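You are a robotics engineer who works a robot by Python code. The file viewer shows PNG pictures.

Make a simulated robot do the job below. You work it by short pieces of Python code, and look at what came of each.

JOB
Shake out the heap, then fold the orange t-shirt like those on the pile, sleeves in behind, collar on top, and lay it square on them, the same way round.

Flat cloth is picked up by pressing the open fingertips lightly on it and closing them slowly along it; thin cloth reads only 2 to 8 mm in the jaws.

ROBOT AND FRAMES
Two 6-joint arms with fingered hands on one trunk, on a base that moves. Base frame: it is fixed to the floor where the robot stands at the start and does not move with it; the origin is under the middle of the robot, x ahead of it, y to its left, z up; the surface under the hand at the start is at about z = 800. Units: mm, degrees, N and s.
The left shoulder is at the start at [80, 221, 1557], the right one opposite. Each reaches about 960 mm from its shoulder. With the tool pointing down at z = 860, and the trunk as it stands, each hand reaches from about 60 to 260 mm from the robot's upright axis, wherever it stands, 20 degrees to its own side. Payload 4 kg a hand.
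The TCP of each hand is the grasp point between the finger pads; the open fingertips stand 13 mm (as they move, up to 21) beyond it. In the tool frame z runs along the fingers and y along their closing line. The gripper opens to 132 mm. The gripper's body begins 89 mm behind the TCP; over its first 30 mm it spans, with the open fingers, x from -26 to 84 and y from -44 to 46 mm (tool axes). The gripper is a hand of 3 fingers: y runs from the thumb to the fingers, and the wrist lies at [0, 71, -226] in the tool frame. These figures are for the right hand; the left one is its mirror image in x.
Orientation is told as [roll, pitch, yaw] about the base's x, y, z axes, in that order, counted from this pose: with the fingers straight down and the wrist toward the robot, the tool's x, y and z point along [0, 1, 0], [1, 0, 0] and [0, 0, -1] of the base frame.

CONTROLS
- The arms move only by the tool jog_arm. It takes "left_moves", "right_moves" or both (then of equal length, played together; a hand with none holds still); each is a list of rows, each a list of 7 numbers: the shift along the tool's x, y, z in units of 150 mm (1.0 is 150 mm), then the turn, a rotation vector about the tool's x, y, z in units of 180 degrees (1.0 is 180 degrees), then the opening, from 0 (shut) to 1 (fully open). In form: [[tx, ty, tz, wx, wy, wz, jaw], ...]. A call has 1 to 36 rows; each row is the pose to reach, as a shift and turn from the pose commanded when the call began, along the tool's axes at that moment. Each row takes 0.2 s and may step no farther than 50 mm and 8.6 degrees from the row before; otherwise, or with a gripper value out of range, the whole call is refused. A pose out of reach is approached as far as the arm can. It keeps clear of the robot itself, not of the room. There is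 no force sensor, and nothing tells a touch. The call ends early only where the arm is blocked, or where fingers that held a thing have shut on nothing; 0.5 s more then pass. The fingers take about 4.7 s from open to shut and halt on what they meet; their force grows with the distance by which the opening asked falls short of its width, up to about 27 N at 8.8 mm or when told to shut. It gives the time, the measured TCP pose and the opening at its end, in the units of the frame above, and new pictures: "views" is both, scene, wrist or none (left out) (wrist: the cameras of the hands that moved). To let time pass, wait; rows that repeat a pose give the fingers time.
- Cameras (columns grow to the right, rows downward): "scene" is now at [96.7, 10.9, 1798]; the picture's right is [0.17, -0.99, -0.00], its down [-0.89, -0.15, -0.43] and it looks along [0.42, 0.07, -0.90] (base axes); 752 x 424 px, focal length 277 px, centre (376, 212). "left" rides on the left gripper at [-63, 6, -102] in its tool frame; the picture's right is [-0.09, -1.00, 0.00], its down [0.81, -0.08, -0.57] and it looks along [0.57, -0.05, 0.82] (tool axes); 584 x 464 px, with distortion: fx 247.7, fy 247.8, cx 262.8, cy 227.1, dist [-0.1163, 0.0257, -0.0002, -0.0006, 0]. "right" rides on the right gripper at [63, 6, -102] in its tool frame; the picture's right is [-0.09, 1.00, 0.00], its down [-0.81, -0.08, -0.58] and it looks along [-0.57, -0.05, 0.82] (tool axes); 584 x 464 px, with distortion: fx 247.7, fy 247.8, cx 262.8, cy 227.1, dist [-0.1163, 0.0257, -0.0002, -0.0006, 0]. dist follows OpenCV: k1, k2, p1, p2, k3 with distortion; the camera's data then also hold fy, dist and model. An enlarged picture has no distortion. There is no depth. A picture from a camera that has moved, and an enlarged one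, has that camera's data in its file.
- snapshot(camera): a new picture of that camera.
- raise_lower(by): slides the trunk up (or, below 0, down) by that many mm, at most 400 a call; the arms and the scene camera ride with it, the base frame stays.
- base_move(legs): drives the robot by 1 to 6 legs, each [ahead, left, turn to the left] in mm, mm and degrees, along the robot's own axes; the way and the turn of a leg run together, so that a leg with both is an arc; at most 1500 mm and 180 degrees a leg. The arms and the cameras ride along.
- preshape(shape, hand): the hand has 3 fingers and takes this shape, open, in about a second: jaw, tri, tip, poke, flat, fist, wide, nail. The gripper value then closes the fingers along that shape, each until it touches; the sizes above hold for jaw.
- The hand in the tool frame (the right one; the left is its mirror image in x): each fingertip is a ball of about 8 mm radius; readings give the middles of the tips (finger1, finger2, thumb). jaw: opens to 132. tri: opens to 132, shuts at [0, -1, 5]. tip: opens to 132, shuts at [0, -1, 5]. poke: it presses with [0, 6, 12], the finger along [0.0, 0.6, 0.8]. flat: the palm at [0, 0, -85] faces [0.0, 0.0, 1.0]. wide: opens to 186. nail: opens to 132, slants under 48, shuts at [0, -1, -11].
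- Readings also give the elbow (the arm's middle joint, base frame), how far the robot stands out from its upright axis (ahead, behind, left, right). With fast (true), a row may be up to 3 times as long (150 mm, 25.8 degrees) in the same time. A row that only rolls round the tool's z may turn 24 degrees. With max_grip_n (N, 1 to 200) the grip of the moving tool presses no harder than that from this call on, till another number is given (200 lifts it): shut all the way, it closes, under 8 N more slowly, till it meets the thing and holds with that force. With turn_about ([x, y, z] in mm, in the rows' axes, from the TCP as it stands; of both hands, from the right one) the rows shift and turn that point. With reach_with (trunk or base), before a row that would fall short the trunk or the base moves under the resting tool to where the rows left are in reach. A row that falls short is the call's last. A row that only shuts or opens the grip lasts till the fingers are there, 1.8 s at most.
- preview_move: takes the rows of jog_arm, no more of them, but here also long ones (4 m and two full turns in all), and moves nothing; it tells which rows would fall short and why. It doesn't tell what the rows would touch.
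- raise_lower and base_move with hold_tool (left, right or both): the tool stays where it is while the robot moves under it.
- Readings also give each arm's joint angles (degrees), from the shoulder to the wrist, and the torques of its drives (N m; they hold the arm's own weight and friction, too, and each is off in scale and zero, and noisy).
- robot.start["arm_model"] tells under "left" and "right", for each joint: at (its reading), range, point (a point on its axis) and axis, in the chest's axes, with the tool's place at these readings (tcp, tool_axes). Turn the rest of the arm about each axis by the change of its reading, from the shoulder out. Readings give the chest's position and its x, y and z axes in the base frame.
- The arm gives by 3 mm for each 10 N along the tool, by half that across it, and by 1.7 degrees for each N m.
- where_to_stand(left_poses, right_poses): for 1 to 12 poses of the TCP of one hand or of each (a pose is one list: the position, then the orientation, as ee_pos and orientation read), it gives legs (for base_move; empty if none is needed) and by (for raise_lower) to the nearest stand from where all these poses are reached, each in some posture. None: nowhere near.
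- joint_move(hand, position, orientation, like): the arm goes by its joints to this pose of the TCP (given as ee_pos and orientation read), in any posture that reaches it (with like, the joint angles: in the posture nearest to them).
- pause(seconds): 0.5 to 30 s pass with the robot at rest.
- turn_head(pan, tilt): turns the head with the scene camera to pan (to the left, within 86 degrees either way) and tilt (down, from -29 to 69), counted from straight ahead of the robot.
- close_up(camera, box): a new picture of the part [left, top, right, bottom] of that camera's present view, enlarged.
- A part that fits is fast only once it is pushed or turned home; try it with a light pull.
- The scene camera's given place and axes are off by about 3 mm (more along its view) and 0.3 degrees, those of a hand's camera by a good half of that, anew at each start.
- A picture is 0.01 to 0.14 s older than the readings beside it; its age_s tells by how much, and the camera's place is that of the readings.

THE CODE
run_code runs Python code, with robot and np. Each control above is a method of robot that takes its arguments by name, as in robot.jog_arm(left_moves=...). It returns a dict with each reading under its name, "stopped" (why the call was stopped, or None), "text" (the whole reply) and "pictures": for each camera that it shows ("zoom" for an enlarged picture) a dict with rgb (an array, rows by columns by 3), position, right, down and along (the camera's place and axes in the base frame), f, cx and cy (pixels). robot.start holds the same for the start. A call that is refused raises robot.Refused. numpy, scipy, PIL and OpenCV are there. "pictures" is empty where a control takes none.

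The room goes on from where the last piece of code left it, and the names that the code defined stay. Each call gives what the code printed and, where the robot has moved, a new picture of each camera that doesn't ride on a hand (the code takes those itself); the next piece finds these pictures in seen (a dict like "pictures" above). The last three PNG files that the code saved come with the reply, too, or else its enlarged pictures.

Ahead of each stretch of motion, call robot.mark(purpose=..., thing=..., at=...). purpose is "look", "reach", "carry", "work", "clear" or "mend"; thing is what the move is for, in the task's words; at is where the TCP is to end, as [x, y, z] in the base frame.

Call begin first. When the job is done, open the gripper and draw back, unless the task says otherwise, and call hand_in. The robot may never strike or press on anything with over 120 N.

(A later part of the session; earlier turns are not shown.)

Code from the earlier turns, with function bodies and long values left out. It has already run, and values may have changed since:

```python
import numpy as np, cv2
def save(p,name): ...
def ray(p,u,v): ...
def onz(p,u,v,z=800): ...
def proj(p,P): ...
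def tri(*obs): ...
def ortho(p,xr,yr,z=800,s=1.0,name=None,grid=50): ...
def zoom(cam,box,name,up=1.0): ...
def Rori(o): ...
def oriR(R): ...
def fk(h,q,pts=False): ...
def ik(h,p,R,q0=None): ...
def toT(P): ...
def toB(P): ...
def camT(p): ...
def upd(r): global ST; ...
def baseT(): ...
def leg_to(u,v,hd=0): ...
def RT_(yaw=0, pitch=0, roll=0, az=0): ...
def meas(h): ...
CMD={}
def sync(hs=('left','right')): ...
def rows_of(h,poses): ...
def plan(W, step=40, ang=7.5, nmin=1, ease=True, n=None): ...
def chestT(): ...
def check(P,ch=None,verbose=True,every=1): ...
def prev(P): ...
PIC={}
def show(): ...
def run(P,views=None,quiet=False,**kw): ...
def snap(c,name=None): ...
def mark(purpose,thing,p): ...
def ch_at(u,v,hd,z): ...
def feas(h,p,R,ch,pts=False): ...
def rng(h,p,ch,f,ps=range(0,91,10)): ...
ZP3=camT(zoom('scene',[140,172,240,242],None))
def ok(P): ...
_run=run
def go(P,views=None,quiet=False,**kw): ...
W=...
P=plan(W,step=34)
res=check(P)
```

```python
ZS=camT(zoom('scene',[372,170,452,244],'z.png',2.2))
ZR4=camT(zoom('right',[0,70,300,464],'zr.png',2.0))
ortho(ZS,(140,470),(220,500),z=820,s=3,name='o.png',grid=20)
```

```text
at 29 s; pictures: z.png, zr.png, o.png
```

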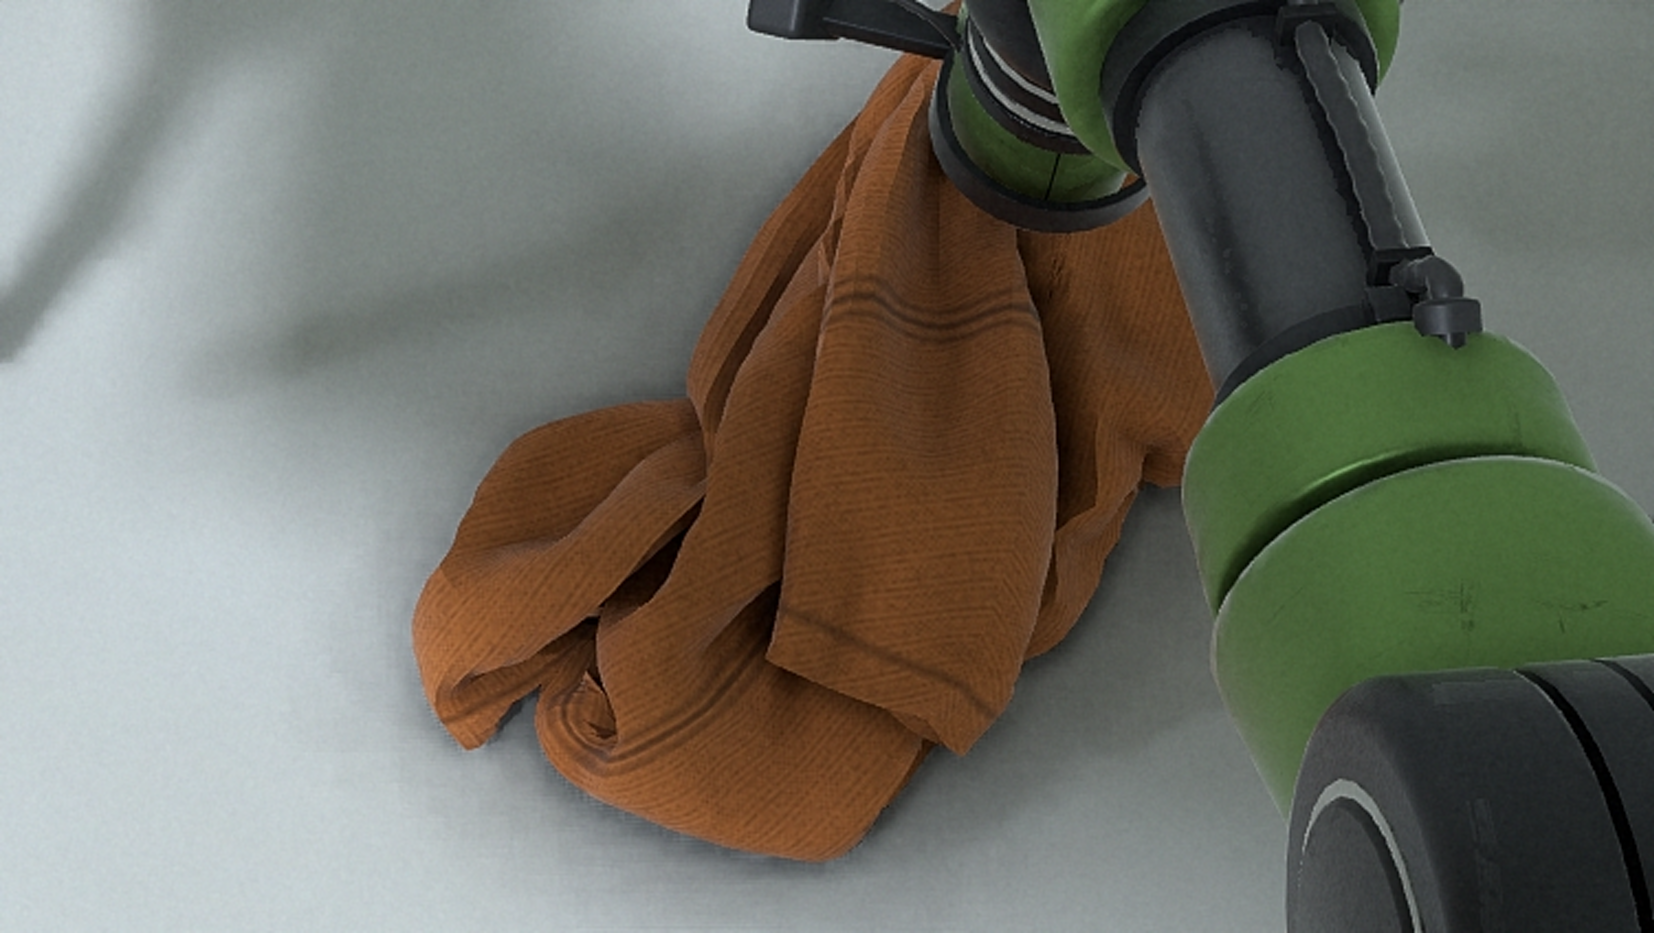

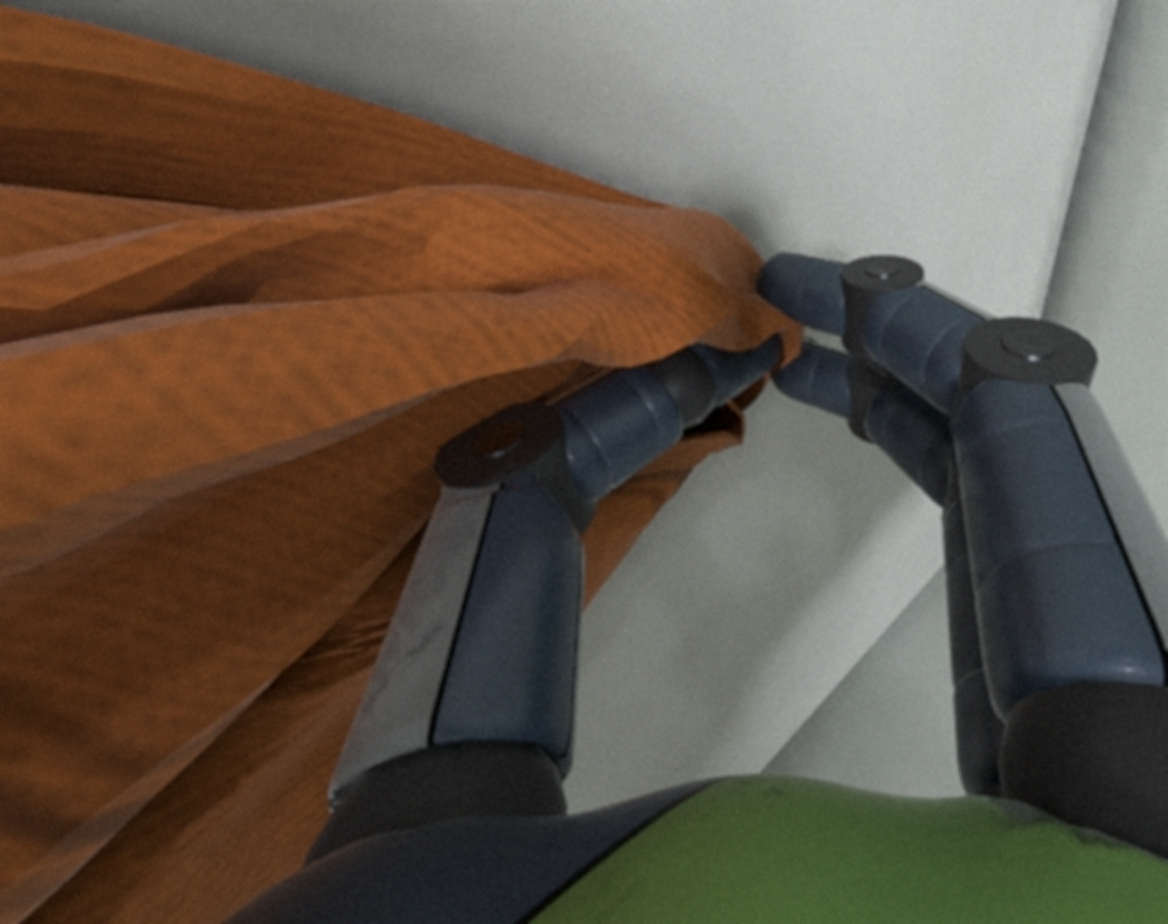

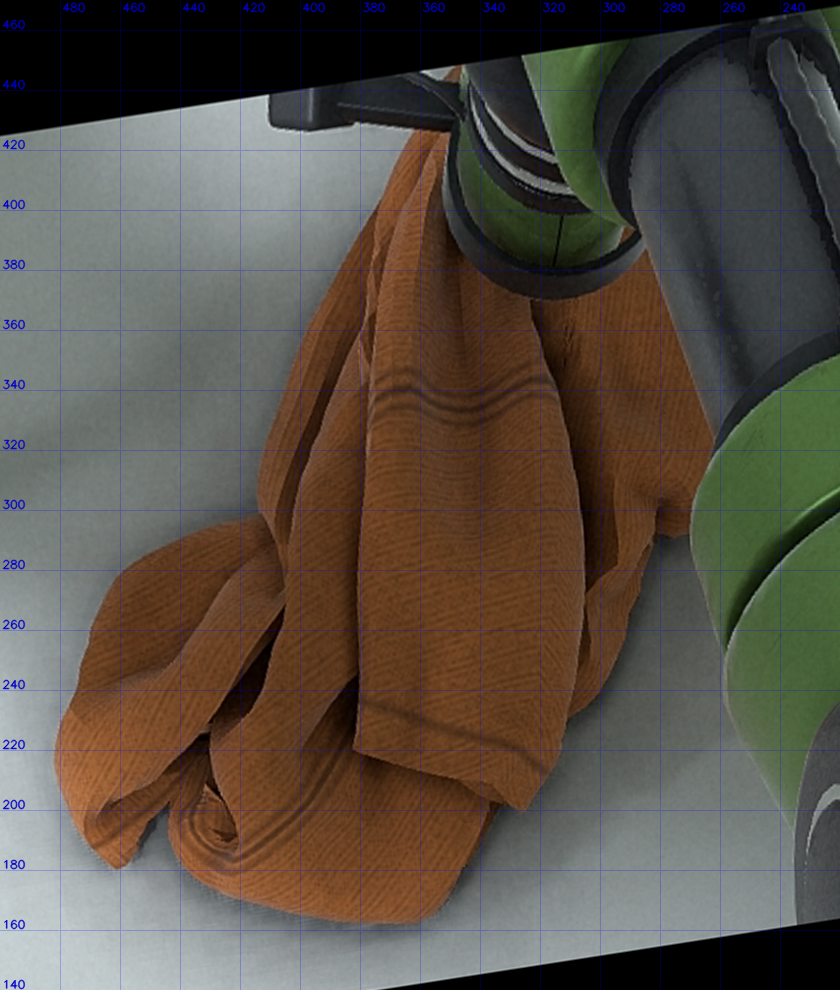

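```python
p0,Rr,_=CMD['right']
mark('clear','orange t-shirt (collar)',[370,215,930])
P1={'right':[(p0+[0,0,-4],Rr,16),(p0+[0,0,-4],Rr,30)]}
sv=dict(CMD);CMD['right']=P1['right'][-1]
P2=plan({'right':[([432,322,885],RT_(0,38),44),([370,215,930],RT_(-20,28),44)]},step=30);CMD.update(sv)
P={'right':P1['right']+P2['right']}
r=go(P,views='both');save(PIC['right'],'r.png')
ZS=camT(zoom('scene',[372,160,462,244],'z.png',2.2))
ortho(ZS,(140,490),(200,500),z=815,s=3,name='o.png',grid=20)
```

```text
left [333.5 636.  864.2] cmd-meas [0.3 0.7 0.5] gap 117.0 tips [[-12.3, 65.6, 4.9], [12.2, 65.8, 5.2], [-0.9, -67.9, 4.2]] q [0.1, 36.2, 0.0, 42.5, 0.0, -115.7, -0.1] tq [-0.7, 18.5, -0.69, 6.33, 0.14, -0.49, 0.13]
right [372.2 213.6 930.1] cmd-meas [-2.2  1.4 -0.1] gap 43.2 tips [[12.1, 30.5, 5.2], [-11.9, 29.9, 5.1], [0.4, -31.0, 3.5]] q [0.3, 21.6, 0.0, 77.7, 12.7, -109.0, 18.6] tq [-0.34, 14.67, 0.0, 7.11, 0.08, -0.07, -0.01]
base [-274.1  420.6   -0.5] chest z 1479.5 t 31.6
at 32 s; pictures: scene, r.png, z.png, o.png
```

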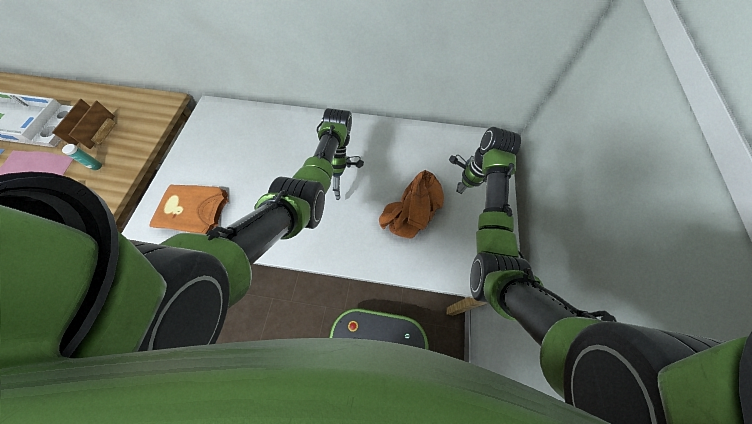

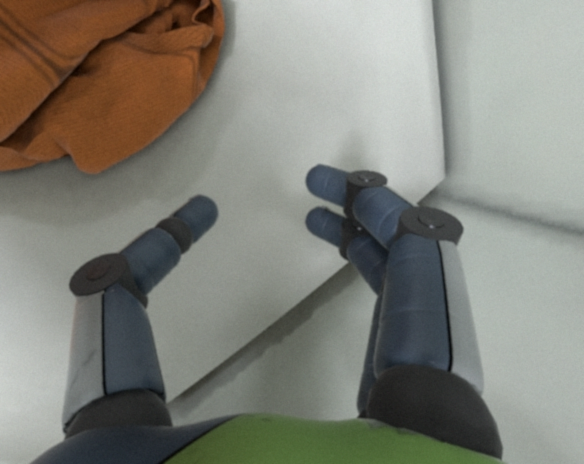

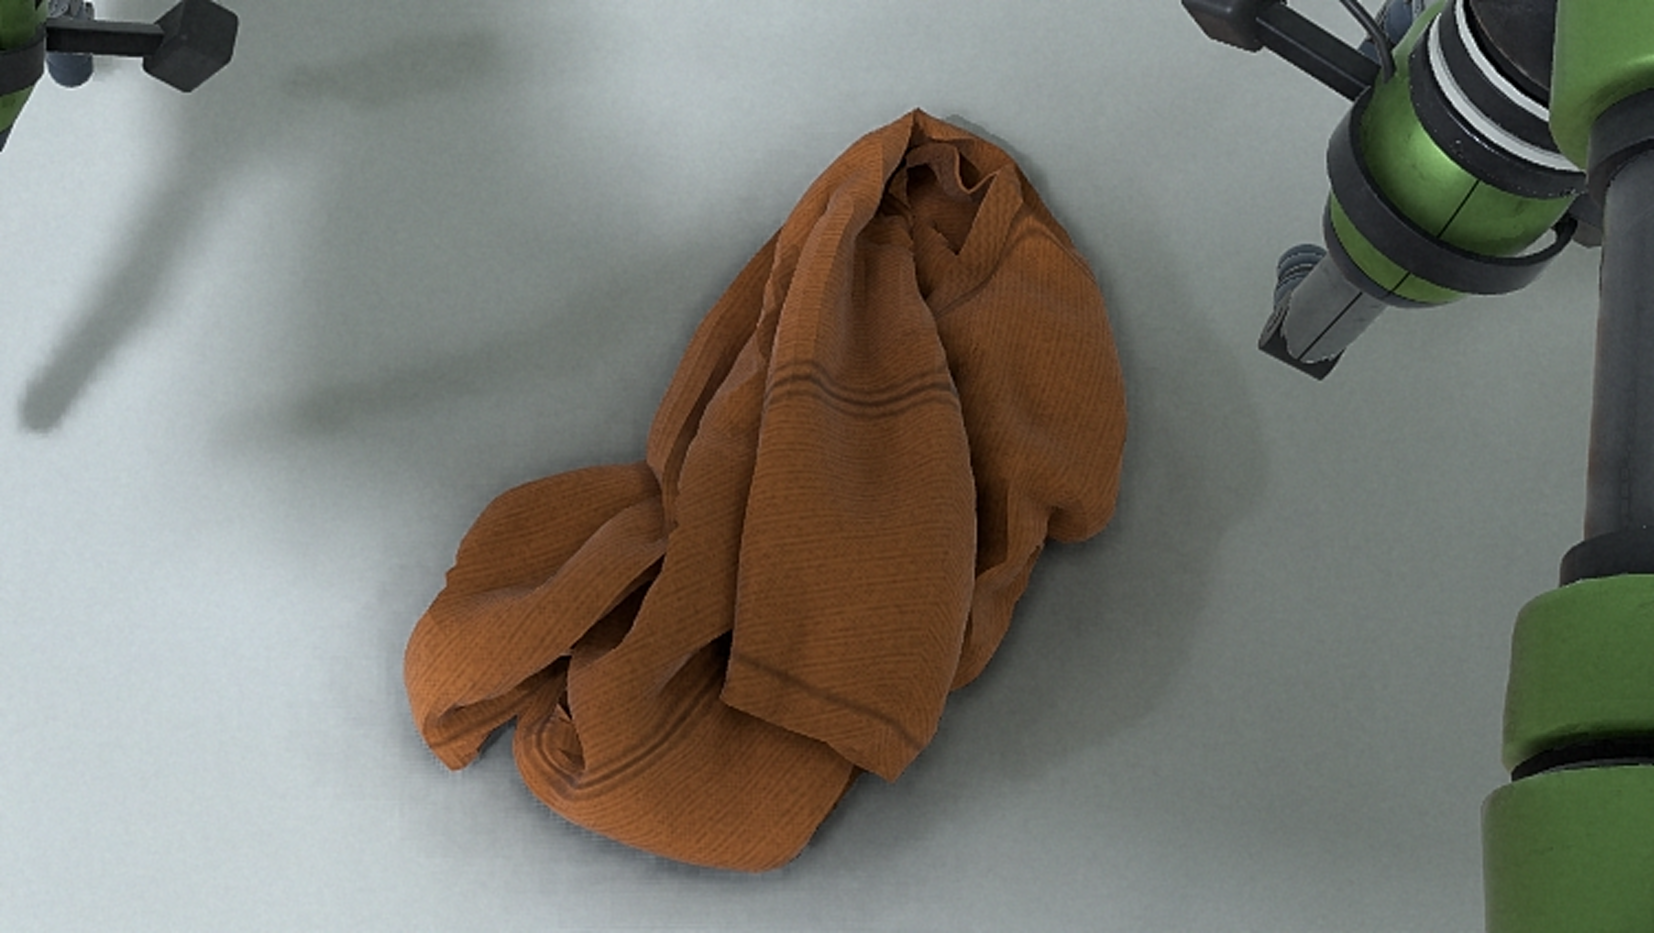

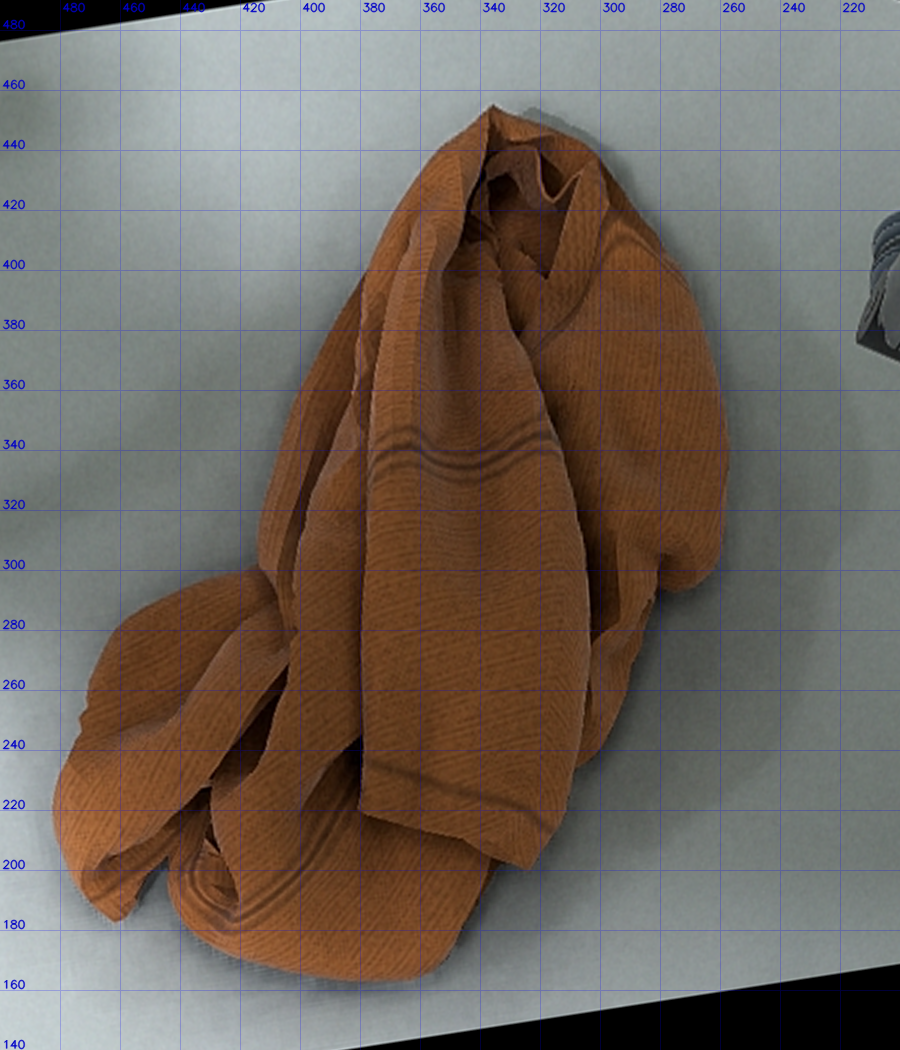

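```python
ZR5=camT(zoom('right',[0,0,240,190],'zr.png',2.0))
ZS2=camT(zoom('scene',[400,166,450,216],'z.png',2.2))
```

```text
at 32 s; pictures: zr.png, z.png
```

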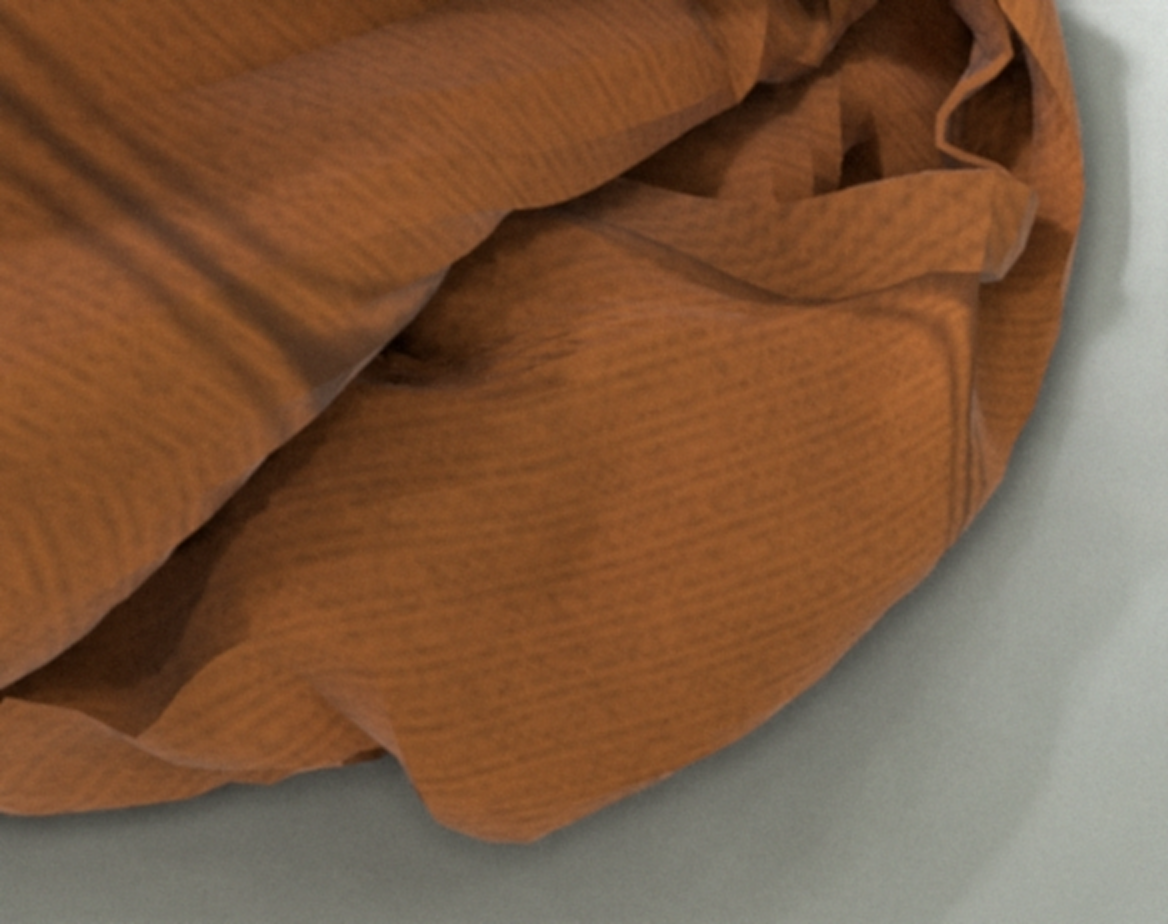

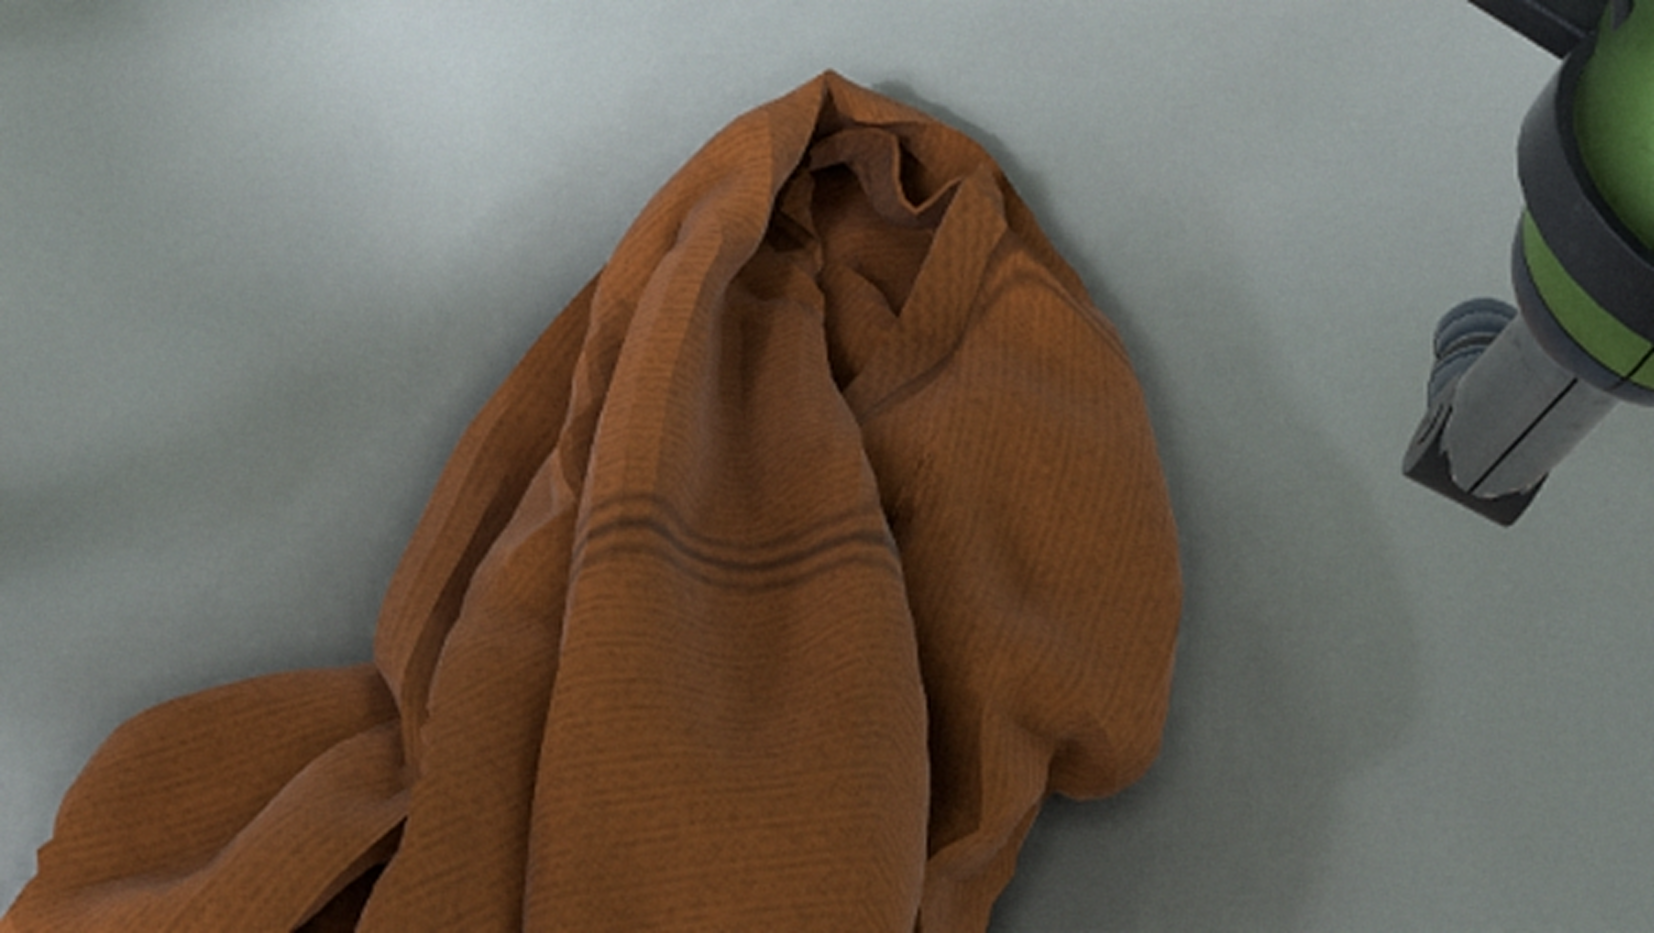

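```python
print('seam end',tri((ZS2,893/2.2,548/2.2),(ZR5,312/2,388/2)))
print('neck tip',tri((ZS2,988/2.2,160/2.2),(ZR5,1015/2,175/2)))
print('sh corner',tri((ZS2,1010/2.2,268/2.2),(ZR5,950/2,318/2)))
print('corner',tri((ZS2,1052/2.2,795/2.2),(ZR5,400/2,765/2)))
ch=chestT()
for yaw in (90,75):
  for pt in (0,5,10,15): print(yaw,pt,feas('left',[330,335,825],RT_(yaw,pt),ch))
```

```text
seam end (array([325.55262761, 317.64944409, 844.69083138]), [array([1. , 0.7]), array([-0.9, -2.3])])
neck tip (array([424.41615547, 305.36923036, 836.26234608]), [array([-1.6, -3. ]), array([-1.8,  5.8])])
sh corner (array([410.99427582, 296.29984176, 817.35481321]), [array([-1.2, -1.4]), array([-0.3,  3. ])])
corner (array([293.84785507, 279.47748412, 812.99023628]), [array([-0.4, -0.2]), array([0.3, 0.7])])
90 0 (array([-23.6027016 ,  40.22463476,   0.        ,  26.99343843,
        44.16638585, -57.26673111,  92.86158656]), np.float64(9.475744760186953e-13))
90 5 (array([-24.44081047,  33.566879  ,   0.        ,  39.01047153,
        41.41193919, -56.84264102,  94.84272224]), np.float64(1.923881832167039e-13))
90 10 (array([-25.32764715,  28.99521062,   0.        ,  46.38240193,
        39.58403866, -54.60140532,  94.83501091]), np.float64(2.4271810498303057e-11))
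90 15 (array([-26.25957958,  25.28167209,   0.        ,  51.69522657,
        38.15239559, -51.45965093,  93.9809603 ]), np.float64(4.3173007372148327e-13))
75 0 (array([-23.14640382,  48.03441577,   0.        ,  12.10757091,
        46.08141217, -61.50742332,  75.41968889]), np.float64(6.91336944920647))
75 5 (array([-23.88230804,  39.86353785,   0.        ,  27.8188253 ,
        42.77904361, -63.180126  ,  79.35343057]), np.float64(2.0425447038039923e-13))
75 10 (array([-24.73248409,  33.38736575,   0.        ,  39.43672454,
        40.28738254, -62.63191315,  81.08388374]), np.float64(4.571849815408581e-13))
75 15 (array([-25.63163277,  28.86928895,   0.        ,  46.67751715,
        38.42789144, -60.33244767,  81.08976021]), np.float64(3.3019873067449174e-13))
at 32 s; pictures: none, as the robot has not moved
```

```python
def balls(h,p,R,ch,g=40):
    q,e,J=feas(h,p,R,ch,True);p=np.array(p,float);sx=1 if h=='right' else -1
    B=[]
    def seg(a,b,r,n,t):
        for s in np.linspace(0,1,n): B.append((a+(b-a)*s,r,t))
    T=lambda x,y,z:p+R@np.array([sx*x,y,z],float)
    seg(J[1],J[3],62,8,'upper');seg(J[3],J[5],45,10,'fore');B.append((J[3],75,'elbow'));B.append((J[5],66,'wrist'))
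    seg(J[5],T(0,20,-150),42,4,'w2');B.append((T(0,0,-115),47,'palm'));B.append((T(65,6,-104),24,'cam'))
    k=45+g*.27
    for x in(-12,12):
        seg(T(x,35,-90),T(x,k,-35),15,4,'fing');seg(T(x,k,-35),T(x,g/2+8,5),10,4,'tip')
    seg(T(0,-35,-90),T(0,-k,-35),15,4,'thumb');seg(T(0,-k,-35),T(0,-g/2-8,5),10,4,'tip')
    return B,e
def gapLR(L,Rr,ch=None):
    ch=ch or chestT();A,e1=balls('left',L[0],L[1],ch,L[2]);B,e2=balls('right',Rr[0],Rr[1],ch,Rr[2])
    a=np.array([x[0] for x in A]);b=np.array([x[0] for x in B])
    D=np.linalg.norm(a[:,None]-b[None],axis=-1)-np.array([x[1] for x in A])[:,None]-np.array([x[1] for x in B])[None]
    i,j=np.unravel_index(D.argmin(),D.shape);return round(D.min()),A[i][2],B[j][2],round(e1),round(e2)
RL=RT_(90,5)
for v in (214,170,140): print(v,gapLR(([322,326,832],RL,40),([372,v,930],RT_(-20,28),44)),gapLR(([322,326,885],RL,40),([372,v,930],RT_(-20,28),44)))
W={'left':[([336,570,888],RT_(32,8),90),([326,400,912],RT_(80,6),48),([322,328,888],RL,42)],
   'right':[([372,190,930],RT_(-20,28),44),([372,155,930],RT_(-20,28),44),([372,150,930],RT_(-20,28),44)]}
P=plan(W,step=38);res=check(P);print([l[1][5] for l in res['left']]);print(ok(P))
```

```text
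214 (30, 'thumb', 'thumb', 0, 0) (2, 'palm', 'cam', 0, 0)
170 (65, 'palm', 'cam', 0, 0) (38, 'palm', 'cam', 0, 0)
140 (88, 'palm', 'cam', 0, 0) (66, 'palm', 'cam', 0, 0)
left 13 errs [0, 2, 2, 0, 0, 0, 0, 0, 0, 0, 0, 0, 0] q_end [-25, 28, 0, 59, 36, -68, 106]
right 13 errs [0, 0, 0, 0, 0, 0, 0, 0, 0, 0, 0, 0, 0] q_end [7, 23, 0, 75, 12, -110, 12]
[-115, -115, -115, -114, -112, -108, -104, -99, -93, -86, -79, -72, -68]
left hand would fall short: row 2, 3 (row 2: joint 5 at its end (1 is at the shoulder); short by 14.0 mm and 7.0 degrees; another posture of the arm reaches the last pose; with reach_with the robot looks for a place from which the rows are in reach)
left fingertips at the last pose, as now bent (base frame): [[621.0, 255.0, 885.0], [599.0, 247.0, 883.0], [658.0, 126.0, 885.0]]
right fingertips at the last pose, as now bent (base frame): [[776.0, 55.0, 941.0], [777.0, 31.0, 937.0], [721.0, 44.0, 913.0]]
False
at 32 s; pictures: scene
```

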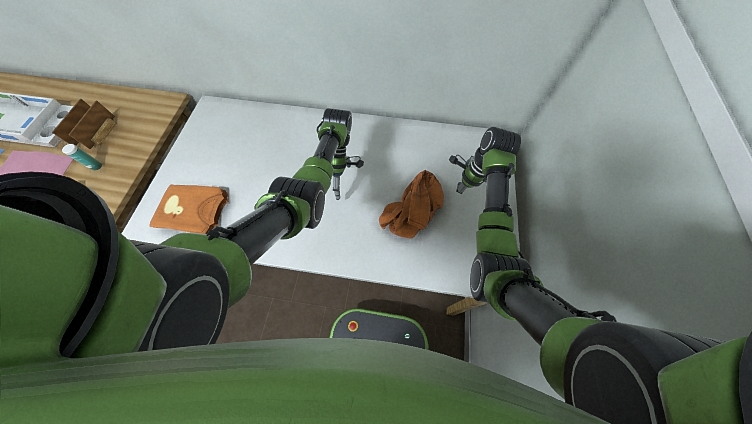

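```python
W={'left':[([352,590,868],RT_(14,10),100),([340,440,905],RT_(65,10),56),([322,328,888],RL,42)],
   'right':[([372,195,930],RT_(-20,28),44),([372,160,930],RT_(-20,28),44),([372,155,930],RT_(-20,28),44)]}
P=plan(W,step=38);res=check(P);print([l[1][5] for l in res['left']])
mark('reach','orange t-shirt (left shoulder)',[322,326,832])
r=go(P,views='wrist');save(PIC['left'],'l.png')
ZL1=camT(zoom('left',[110,60,430,320],'z.png',1.8))
```

```text
left 13 errs [0, 0, 0, 0, 0, 0, 0, 0, 0, 0, 0, 0, 0] q_end [-25, 28, 0, 59, 36, -68, 106]
right 13 errs [0, 0, 0, 0, 0, 0, 0, 0, 0, 0, 0, 0, 0] q_end [7, 23, 0, 75, 12, -110, 12]
[-113, -111, -110, -109, -107, -105, -101, -97, -91, -85, -78, -71, -68]
left [320.  327.  888.5] cmd-meas [ 2.   1.  -0.5] gap 41.7 tips [[-12.2, 28.9, 5.3], [12.4, 28.5, 4.9], [0.1, -30.1, 4.4]] q [-25.8, 26.8, 0.0, 61.6, 35.9, -68.2, 107.0] tq [-0.18, 15.83, -1.17, 8.1, 0.47, 0.14, 0.01]
right [374.4 154.1 929.9] cmd-meas [-2.4  0.9  0.1] gap 43.2 tips [[12.1, 30.5, 5.2], [-11.9, 29.9, 5.1], [0.4, -31.0, 3.5]] q [6.9, 22.8, 0.0, 75.8, 11.9, -109.9, 11.8] tq [-0.92, 14.61, 0.5, 6.82, 0.19, 0.0, -0.02]
base [-274.1  420.6   -0.5] chest z 1479.6 t 35.5
at 36 s; pictures: scene, l.png, z.png
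```

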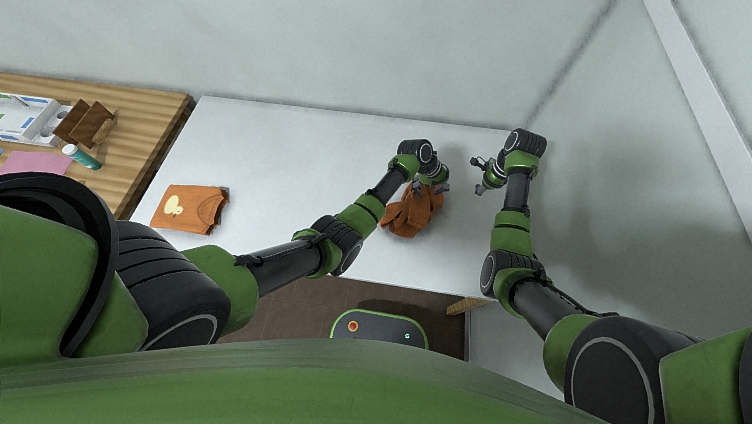

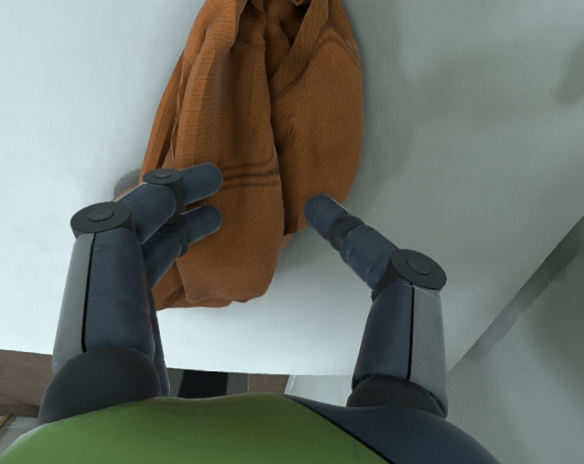

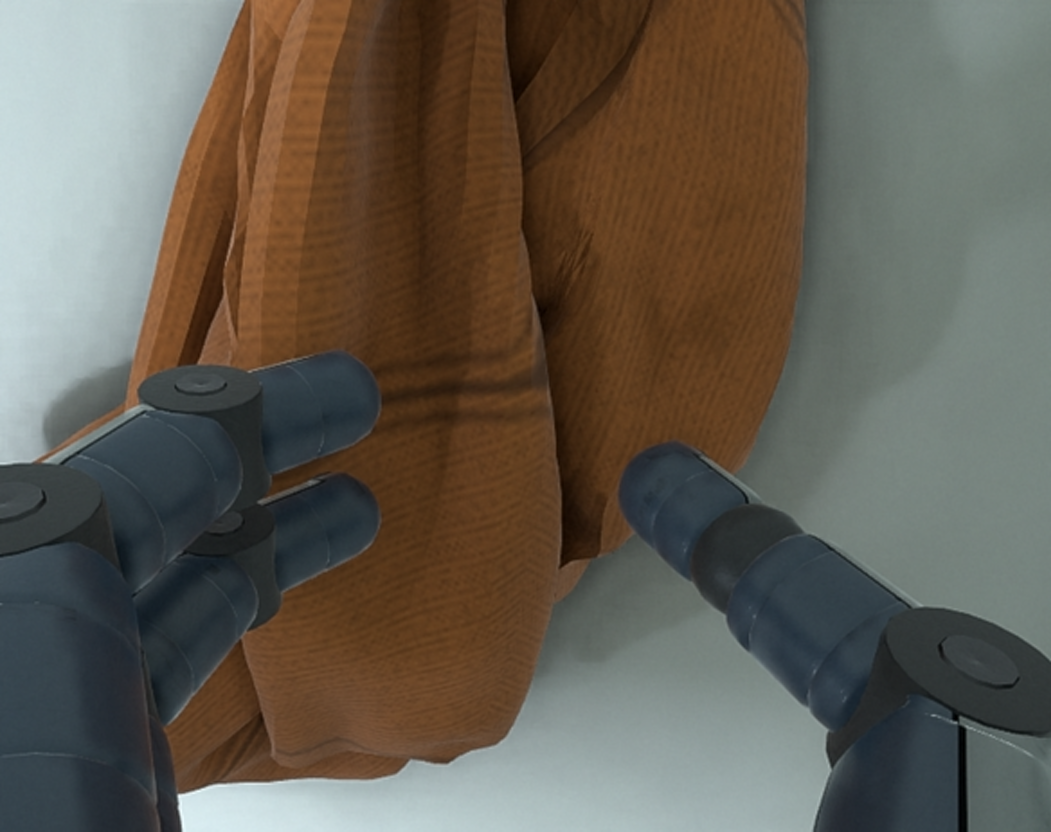

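```python
print(tri((ZS2,893/2.2,548/2.2),(ZR5,312/2,388/2),(ZL1,546/1.8,390/1.8)))
print(tri((ZS2,920/2.2,470/2.2),(ZR5,530/2,352/2),(ZL1,575/1.8,262/1.8)))
P=plan({'left':[([324,326,833],RL,42)]},step=20)
r=go(P,views='wrist')
ZL1=camT(zoom('left',[110,60,430,320],'z.png',1.8))
```

```text
(array([325.71535204, 317.48503516, 844.5002179 ]), [array([1.3, 0.6]), array([ 0.6, -1.7]), array([-0.9,  0.5])])
(array([350.40251642, 313.17522998, 833.80123188]), [array([-1.1, -0.2]), array([2.2, 0.6]), array([0.3, 1.4])])
left [322.8 325.  834.3] cmd-meas [ 1.2  1.  -1.3] gap 42.0 tips [[-12.2, 28.9, 5.3], [12.4, 28.5, 4.9], [0.1, -30.1, 4.4]] q [-25.9, 30.5, 0.0, 46.3, 39.4, -58.9, 99.1] tq [-0.76, 16.24, -1.5, 7.35, 0.6, 0.26, -0.02]
right [374.5 154.  929.9] cmd-meas [-2.5  1.   0.1] gap 43.2 tips [[12.1, 30.5, 5.2], [-11.9, 29.9, 5.1], [0.4, -31.0, 3.5]] q [6.9, 22.8, 0.0, 75.8, 11.9, -109.9, 11.8] tq [0.06, 14.7, 0.13, 7.11, 0.21, -0.04, -0.08]
base [-274.1  420.6   -0.5] chest z 1479.6 t 36.6
at 37 s; pictures: scene, z.png
```

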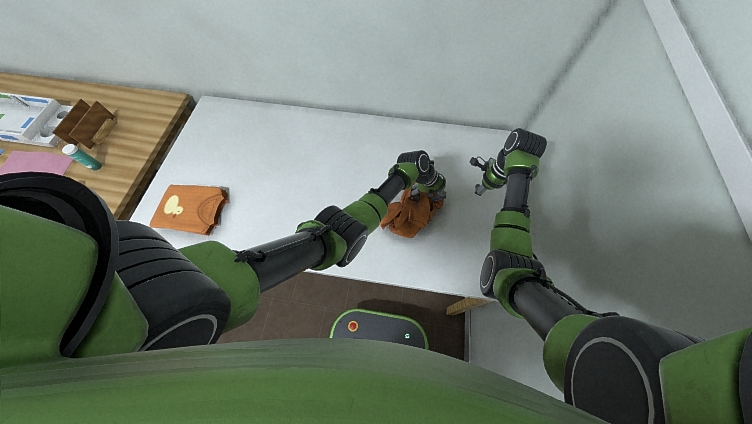

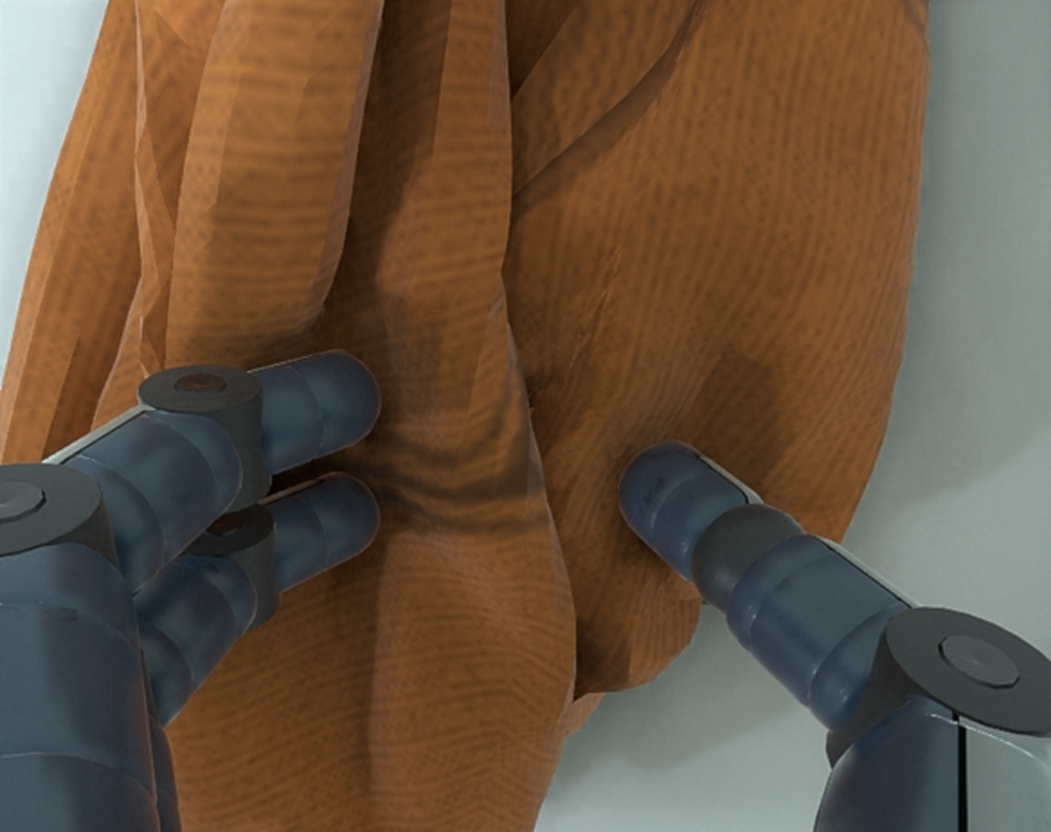

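```python
gs=[36,30,24,18,12,6,0,0]
P={'left':[(np.array([324,326-12*(42-g)/42,833+3*min(1,(42-g)/18)]),RL,g) for g in gs]}
r=go(P,views='wrist')
ZL1=camT(zoom('left',[110,60,430,320],'z.png',1.8))
```

```text
left [323.2 312.8 836.4] cmd-meas [ 0.8  1.2 -0.4] gap 15.0 tips [[-12.1, 9.6, 3.4], [11.8, 10.7, 2.7], [0.0, -8.5, 0.0]] q [-27.0, 31.9, 0.0, 44.3, 39.4, -57.7, 99.6] tq [-0.85, 17.76, -0.65, 7.07, 0.52, 0.18, 0.08]
right [374.4 154.1 929.9] cmd-meas [-2.4  0.9  0.1] gap 43.2 tips [[12.1, 30.5, 5.2], [-11.9, 29.9, 5.1], [0.4, -31.0, 3.5]] q [6.9, 22.8, 0.0, 75.8, 11.9, -109.9, 11.8] tq [-0.51, 15.67, 0.21, 6.61, 0.21, -0.02, -0.1]
base [-274.1  420.6   -0.5] chest z 1479.6 t 38.7
at 39 s; pictures: scene, z.png
```

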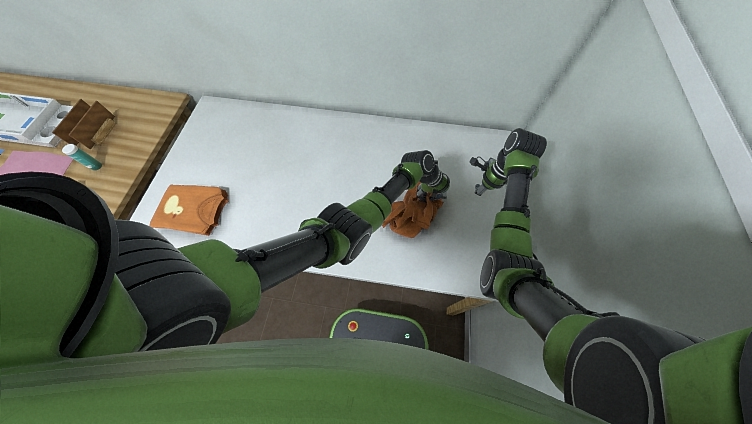

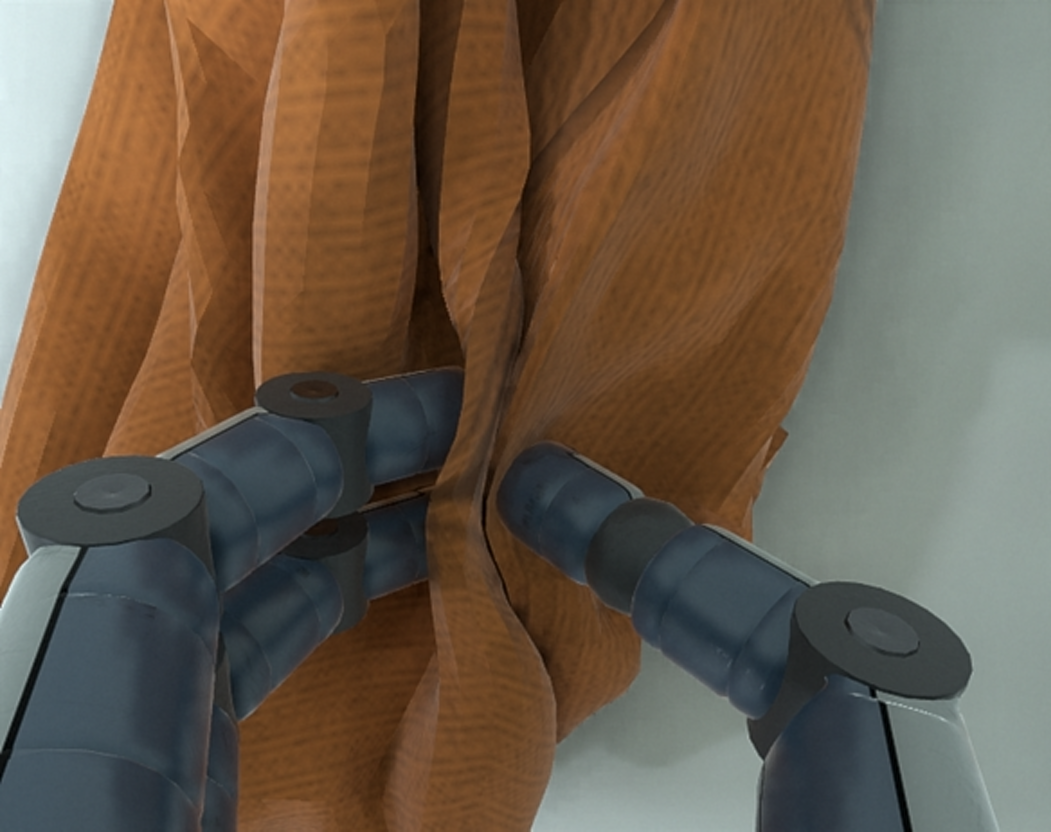

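```python
mark('work','orange t-shirt (draw open by the left shoulder)',[335,350,880])
P=plan({'left':[([332,345,880],RT_(82,7),0)]},step=22)
r=go(P,views='wrist')
ZL1=camT(zoom('left',[110,60,430,320],'z.png',1.8))
```

```text
left [330.5 344.2 880.9] cmd-meas [ 1.5  0.8 -0.9] gap 12.6 tips [[-11.5, 9.8, 3.7], [11.5, 10.9, 4.1], [0.0, -8.5, 0.0]] q [-23.7, 27.7, 0.0, 58.9, 37.5, -71.4, 96.4] tq [-0.41, 16.1, -0.7, 8.41, 0.55, 0.06, 0.07]
right [374.4 154.2 929.9] cmd-meas [-2.4  0.8  0.1] gap 43.2 tips [[12.1, 30.5, 5.2], [-11.9, 29.9, 5.1], [0.4, -31.0, 3.5]] q [6.9, 22.8, 0.0, 75.8, 11.9, -109.9, 11.8] tq [-0.56, 15.08, 0.23, 6.93, 0.17, -0.01, -0.08]
base [-274.1  420.6   -0.5] chest z 1479.6 t 40.1
at 40 s; pictures: scene, z.png
```

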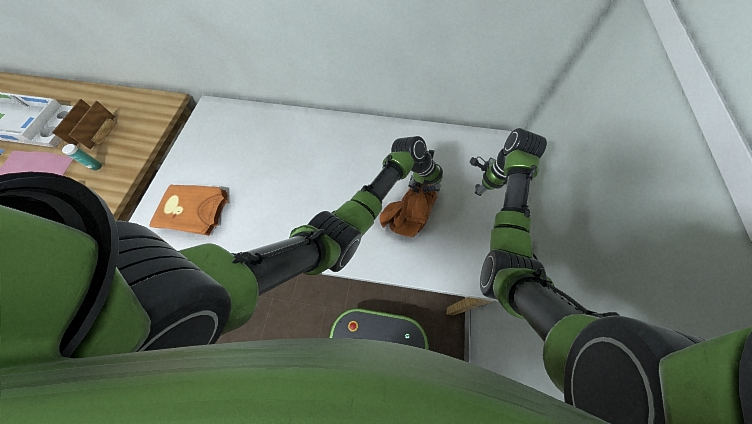

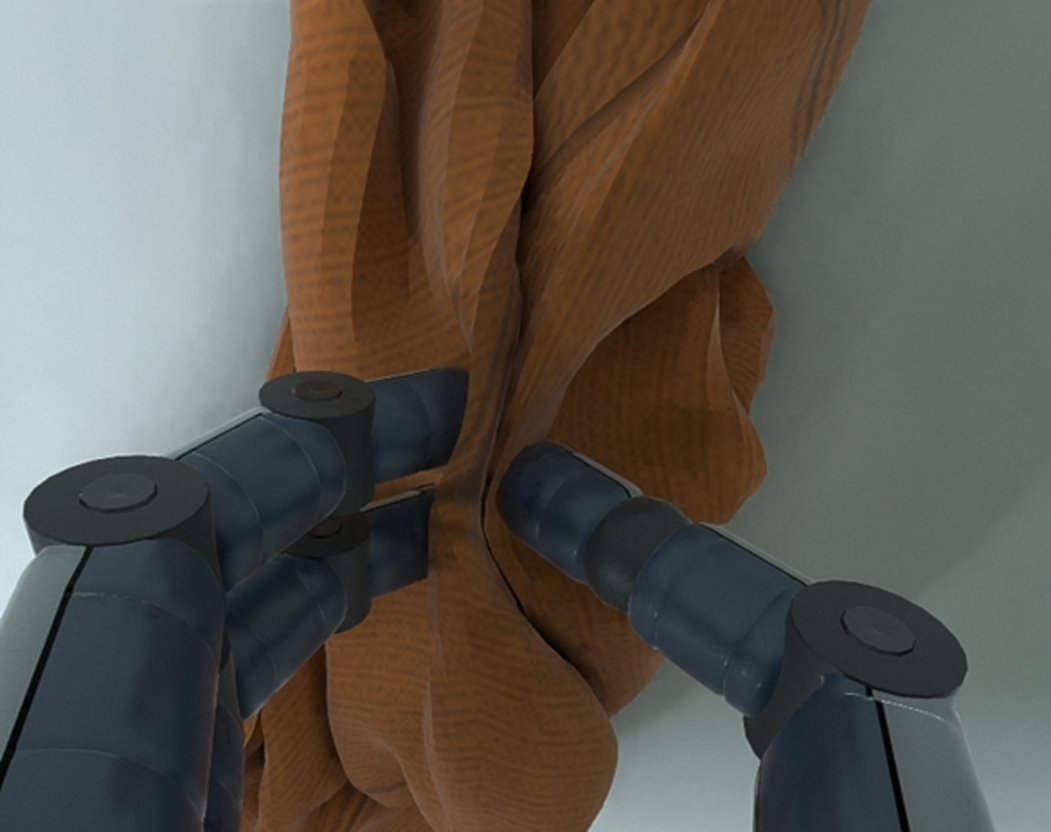

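```python
mark('mend','orange t-shirt (free the chest fold from the pinch)',[327,312,842])
P1=plan({'left':[([327,326,838],RL,0)]},step=22)
P={'left':P1['left']+[(np.array([327,326-d,z]),RL,g) for d,g,z in((3,14,837),(7,22,837),(11,30,838),(13,34,842))]}
r=go(P,views='wrist')
ZL1=camT(zoom('left',[110,60,430,320],'z.png',1.8))
ZR6=camT(zoom('right',[0,0,240,190],'zr.png',1.5))
```

```text
left [326.1 311.9 842.7] cmd-meas [ 0.9  1.1 -0.7] gap 34.2 tips [[-12.4, 25.7, 4.3], [11.2, 25.6, 5.7], [-0.5, -26.4, 4.2]] q [-26.9, 32.2, 0.0, 45.0, 39.1, -58.6, 100.3] tq [-0.33, 16.81, -0.89, 7.69, 0.38, 0.05, 0.07]
right [374.3 154.1 929.9] cmd-meas [-2.3  0.9  0.1] gap 43.2 tips [[12.1, 30.5, 5.2], [-11.9, 29.9, 5.1], [0.4, -31.0, 3.5]] q [6.9, 22.8, 0.0, 75.8, 11.9, -109.9, 11.8] tq [-0.49, 15.46, -0.13, 6.53, 0.23, -0.01, -0.05]
base [-274.1  420.6   -0.5] chest z 1479.6 t 42.4
at 42 s; pictures: scene, z.png, zr.png
```

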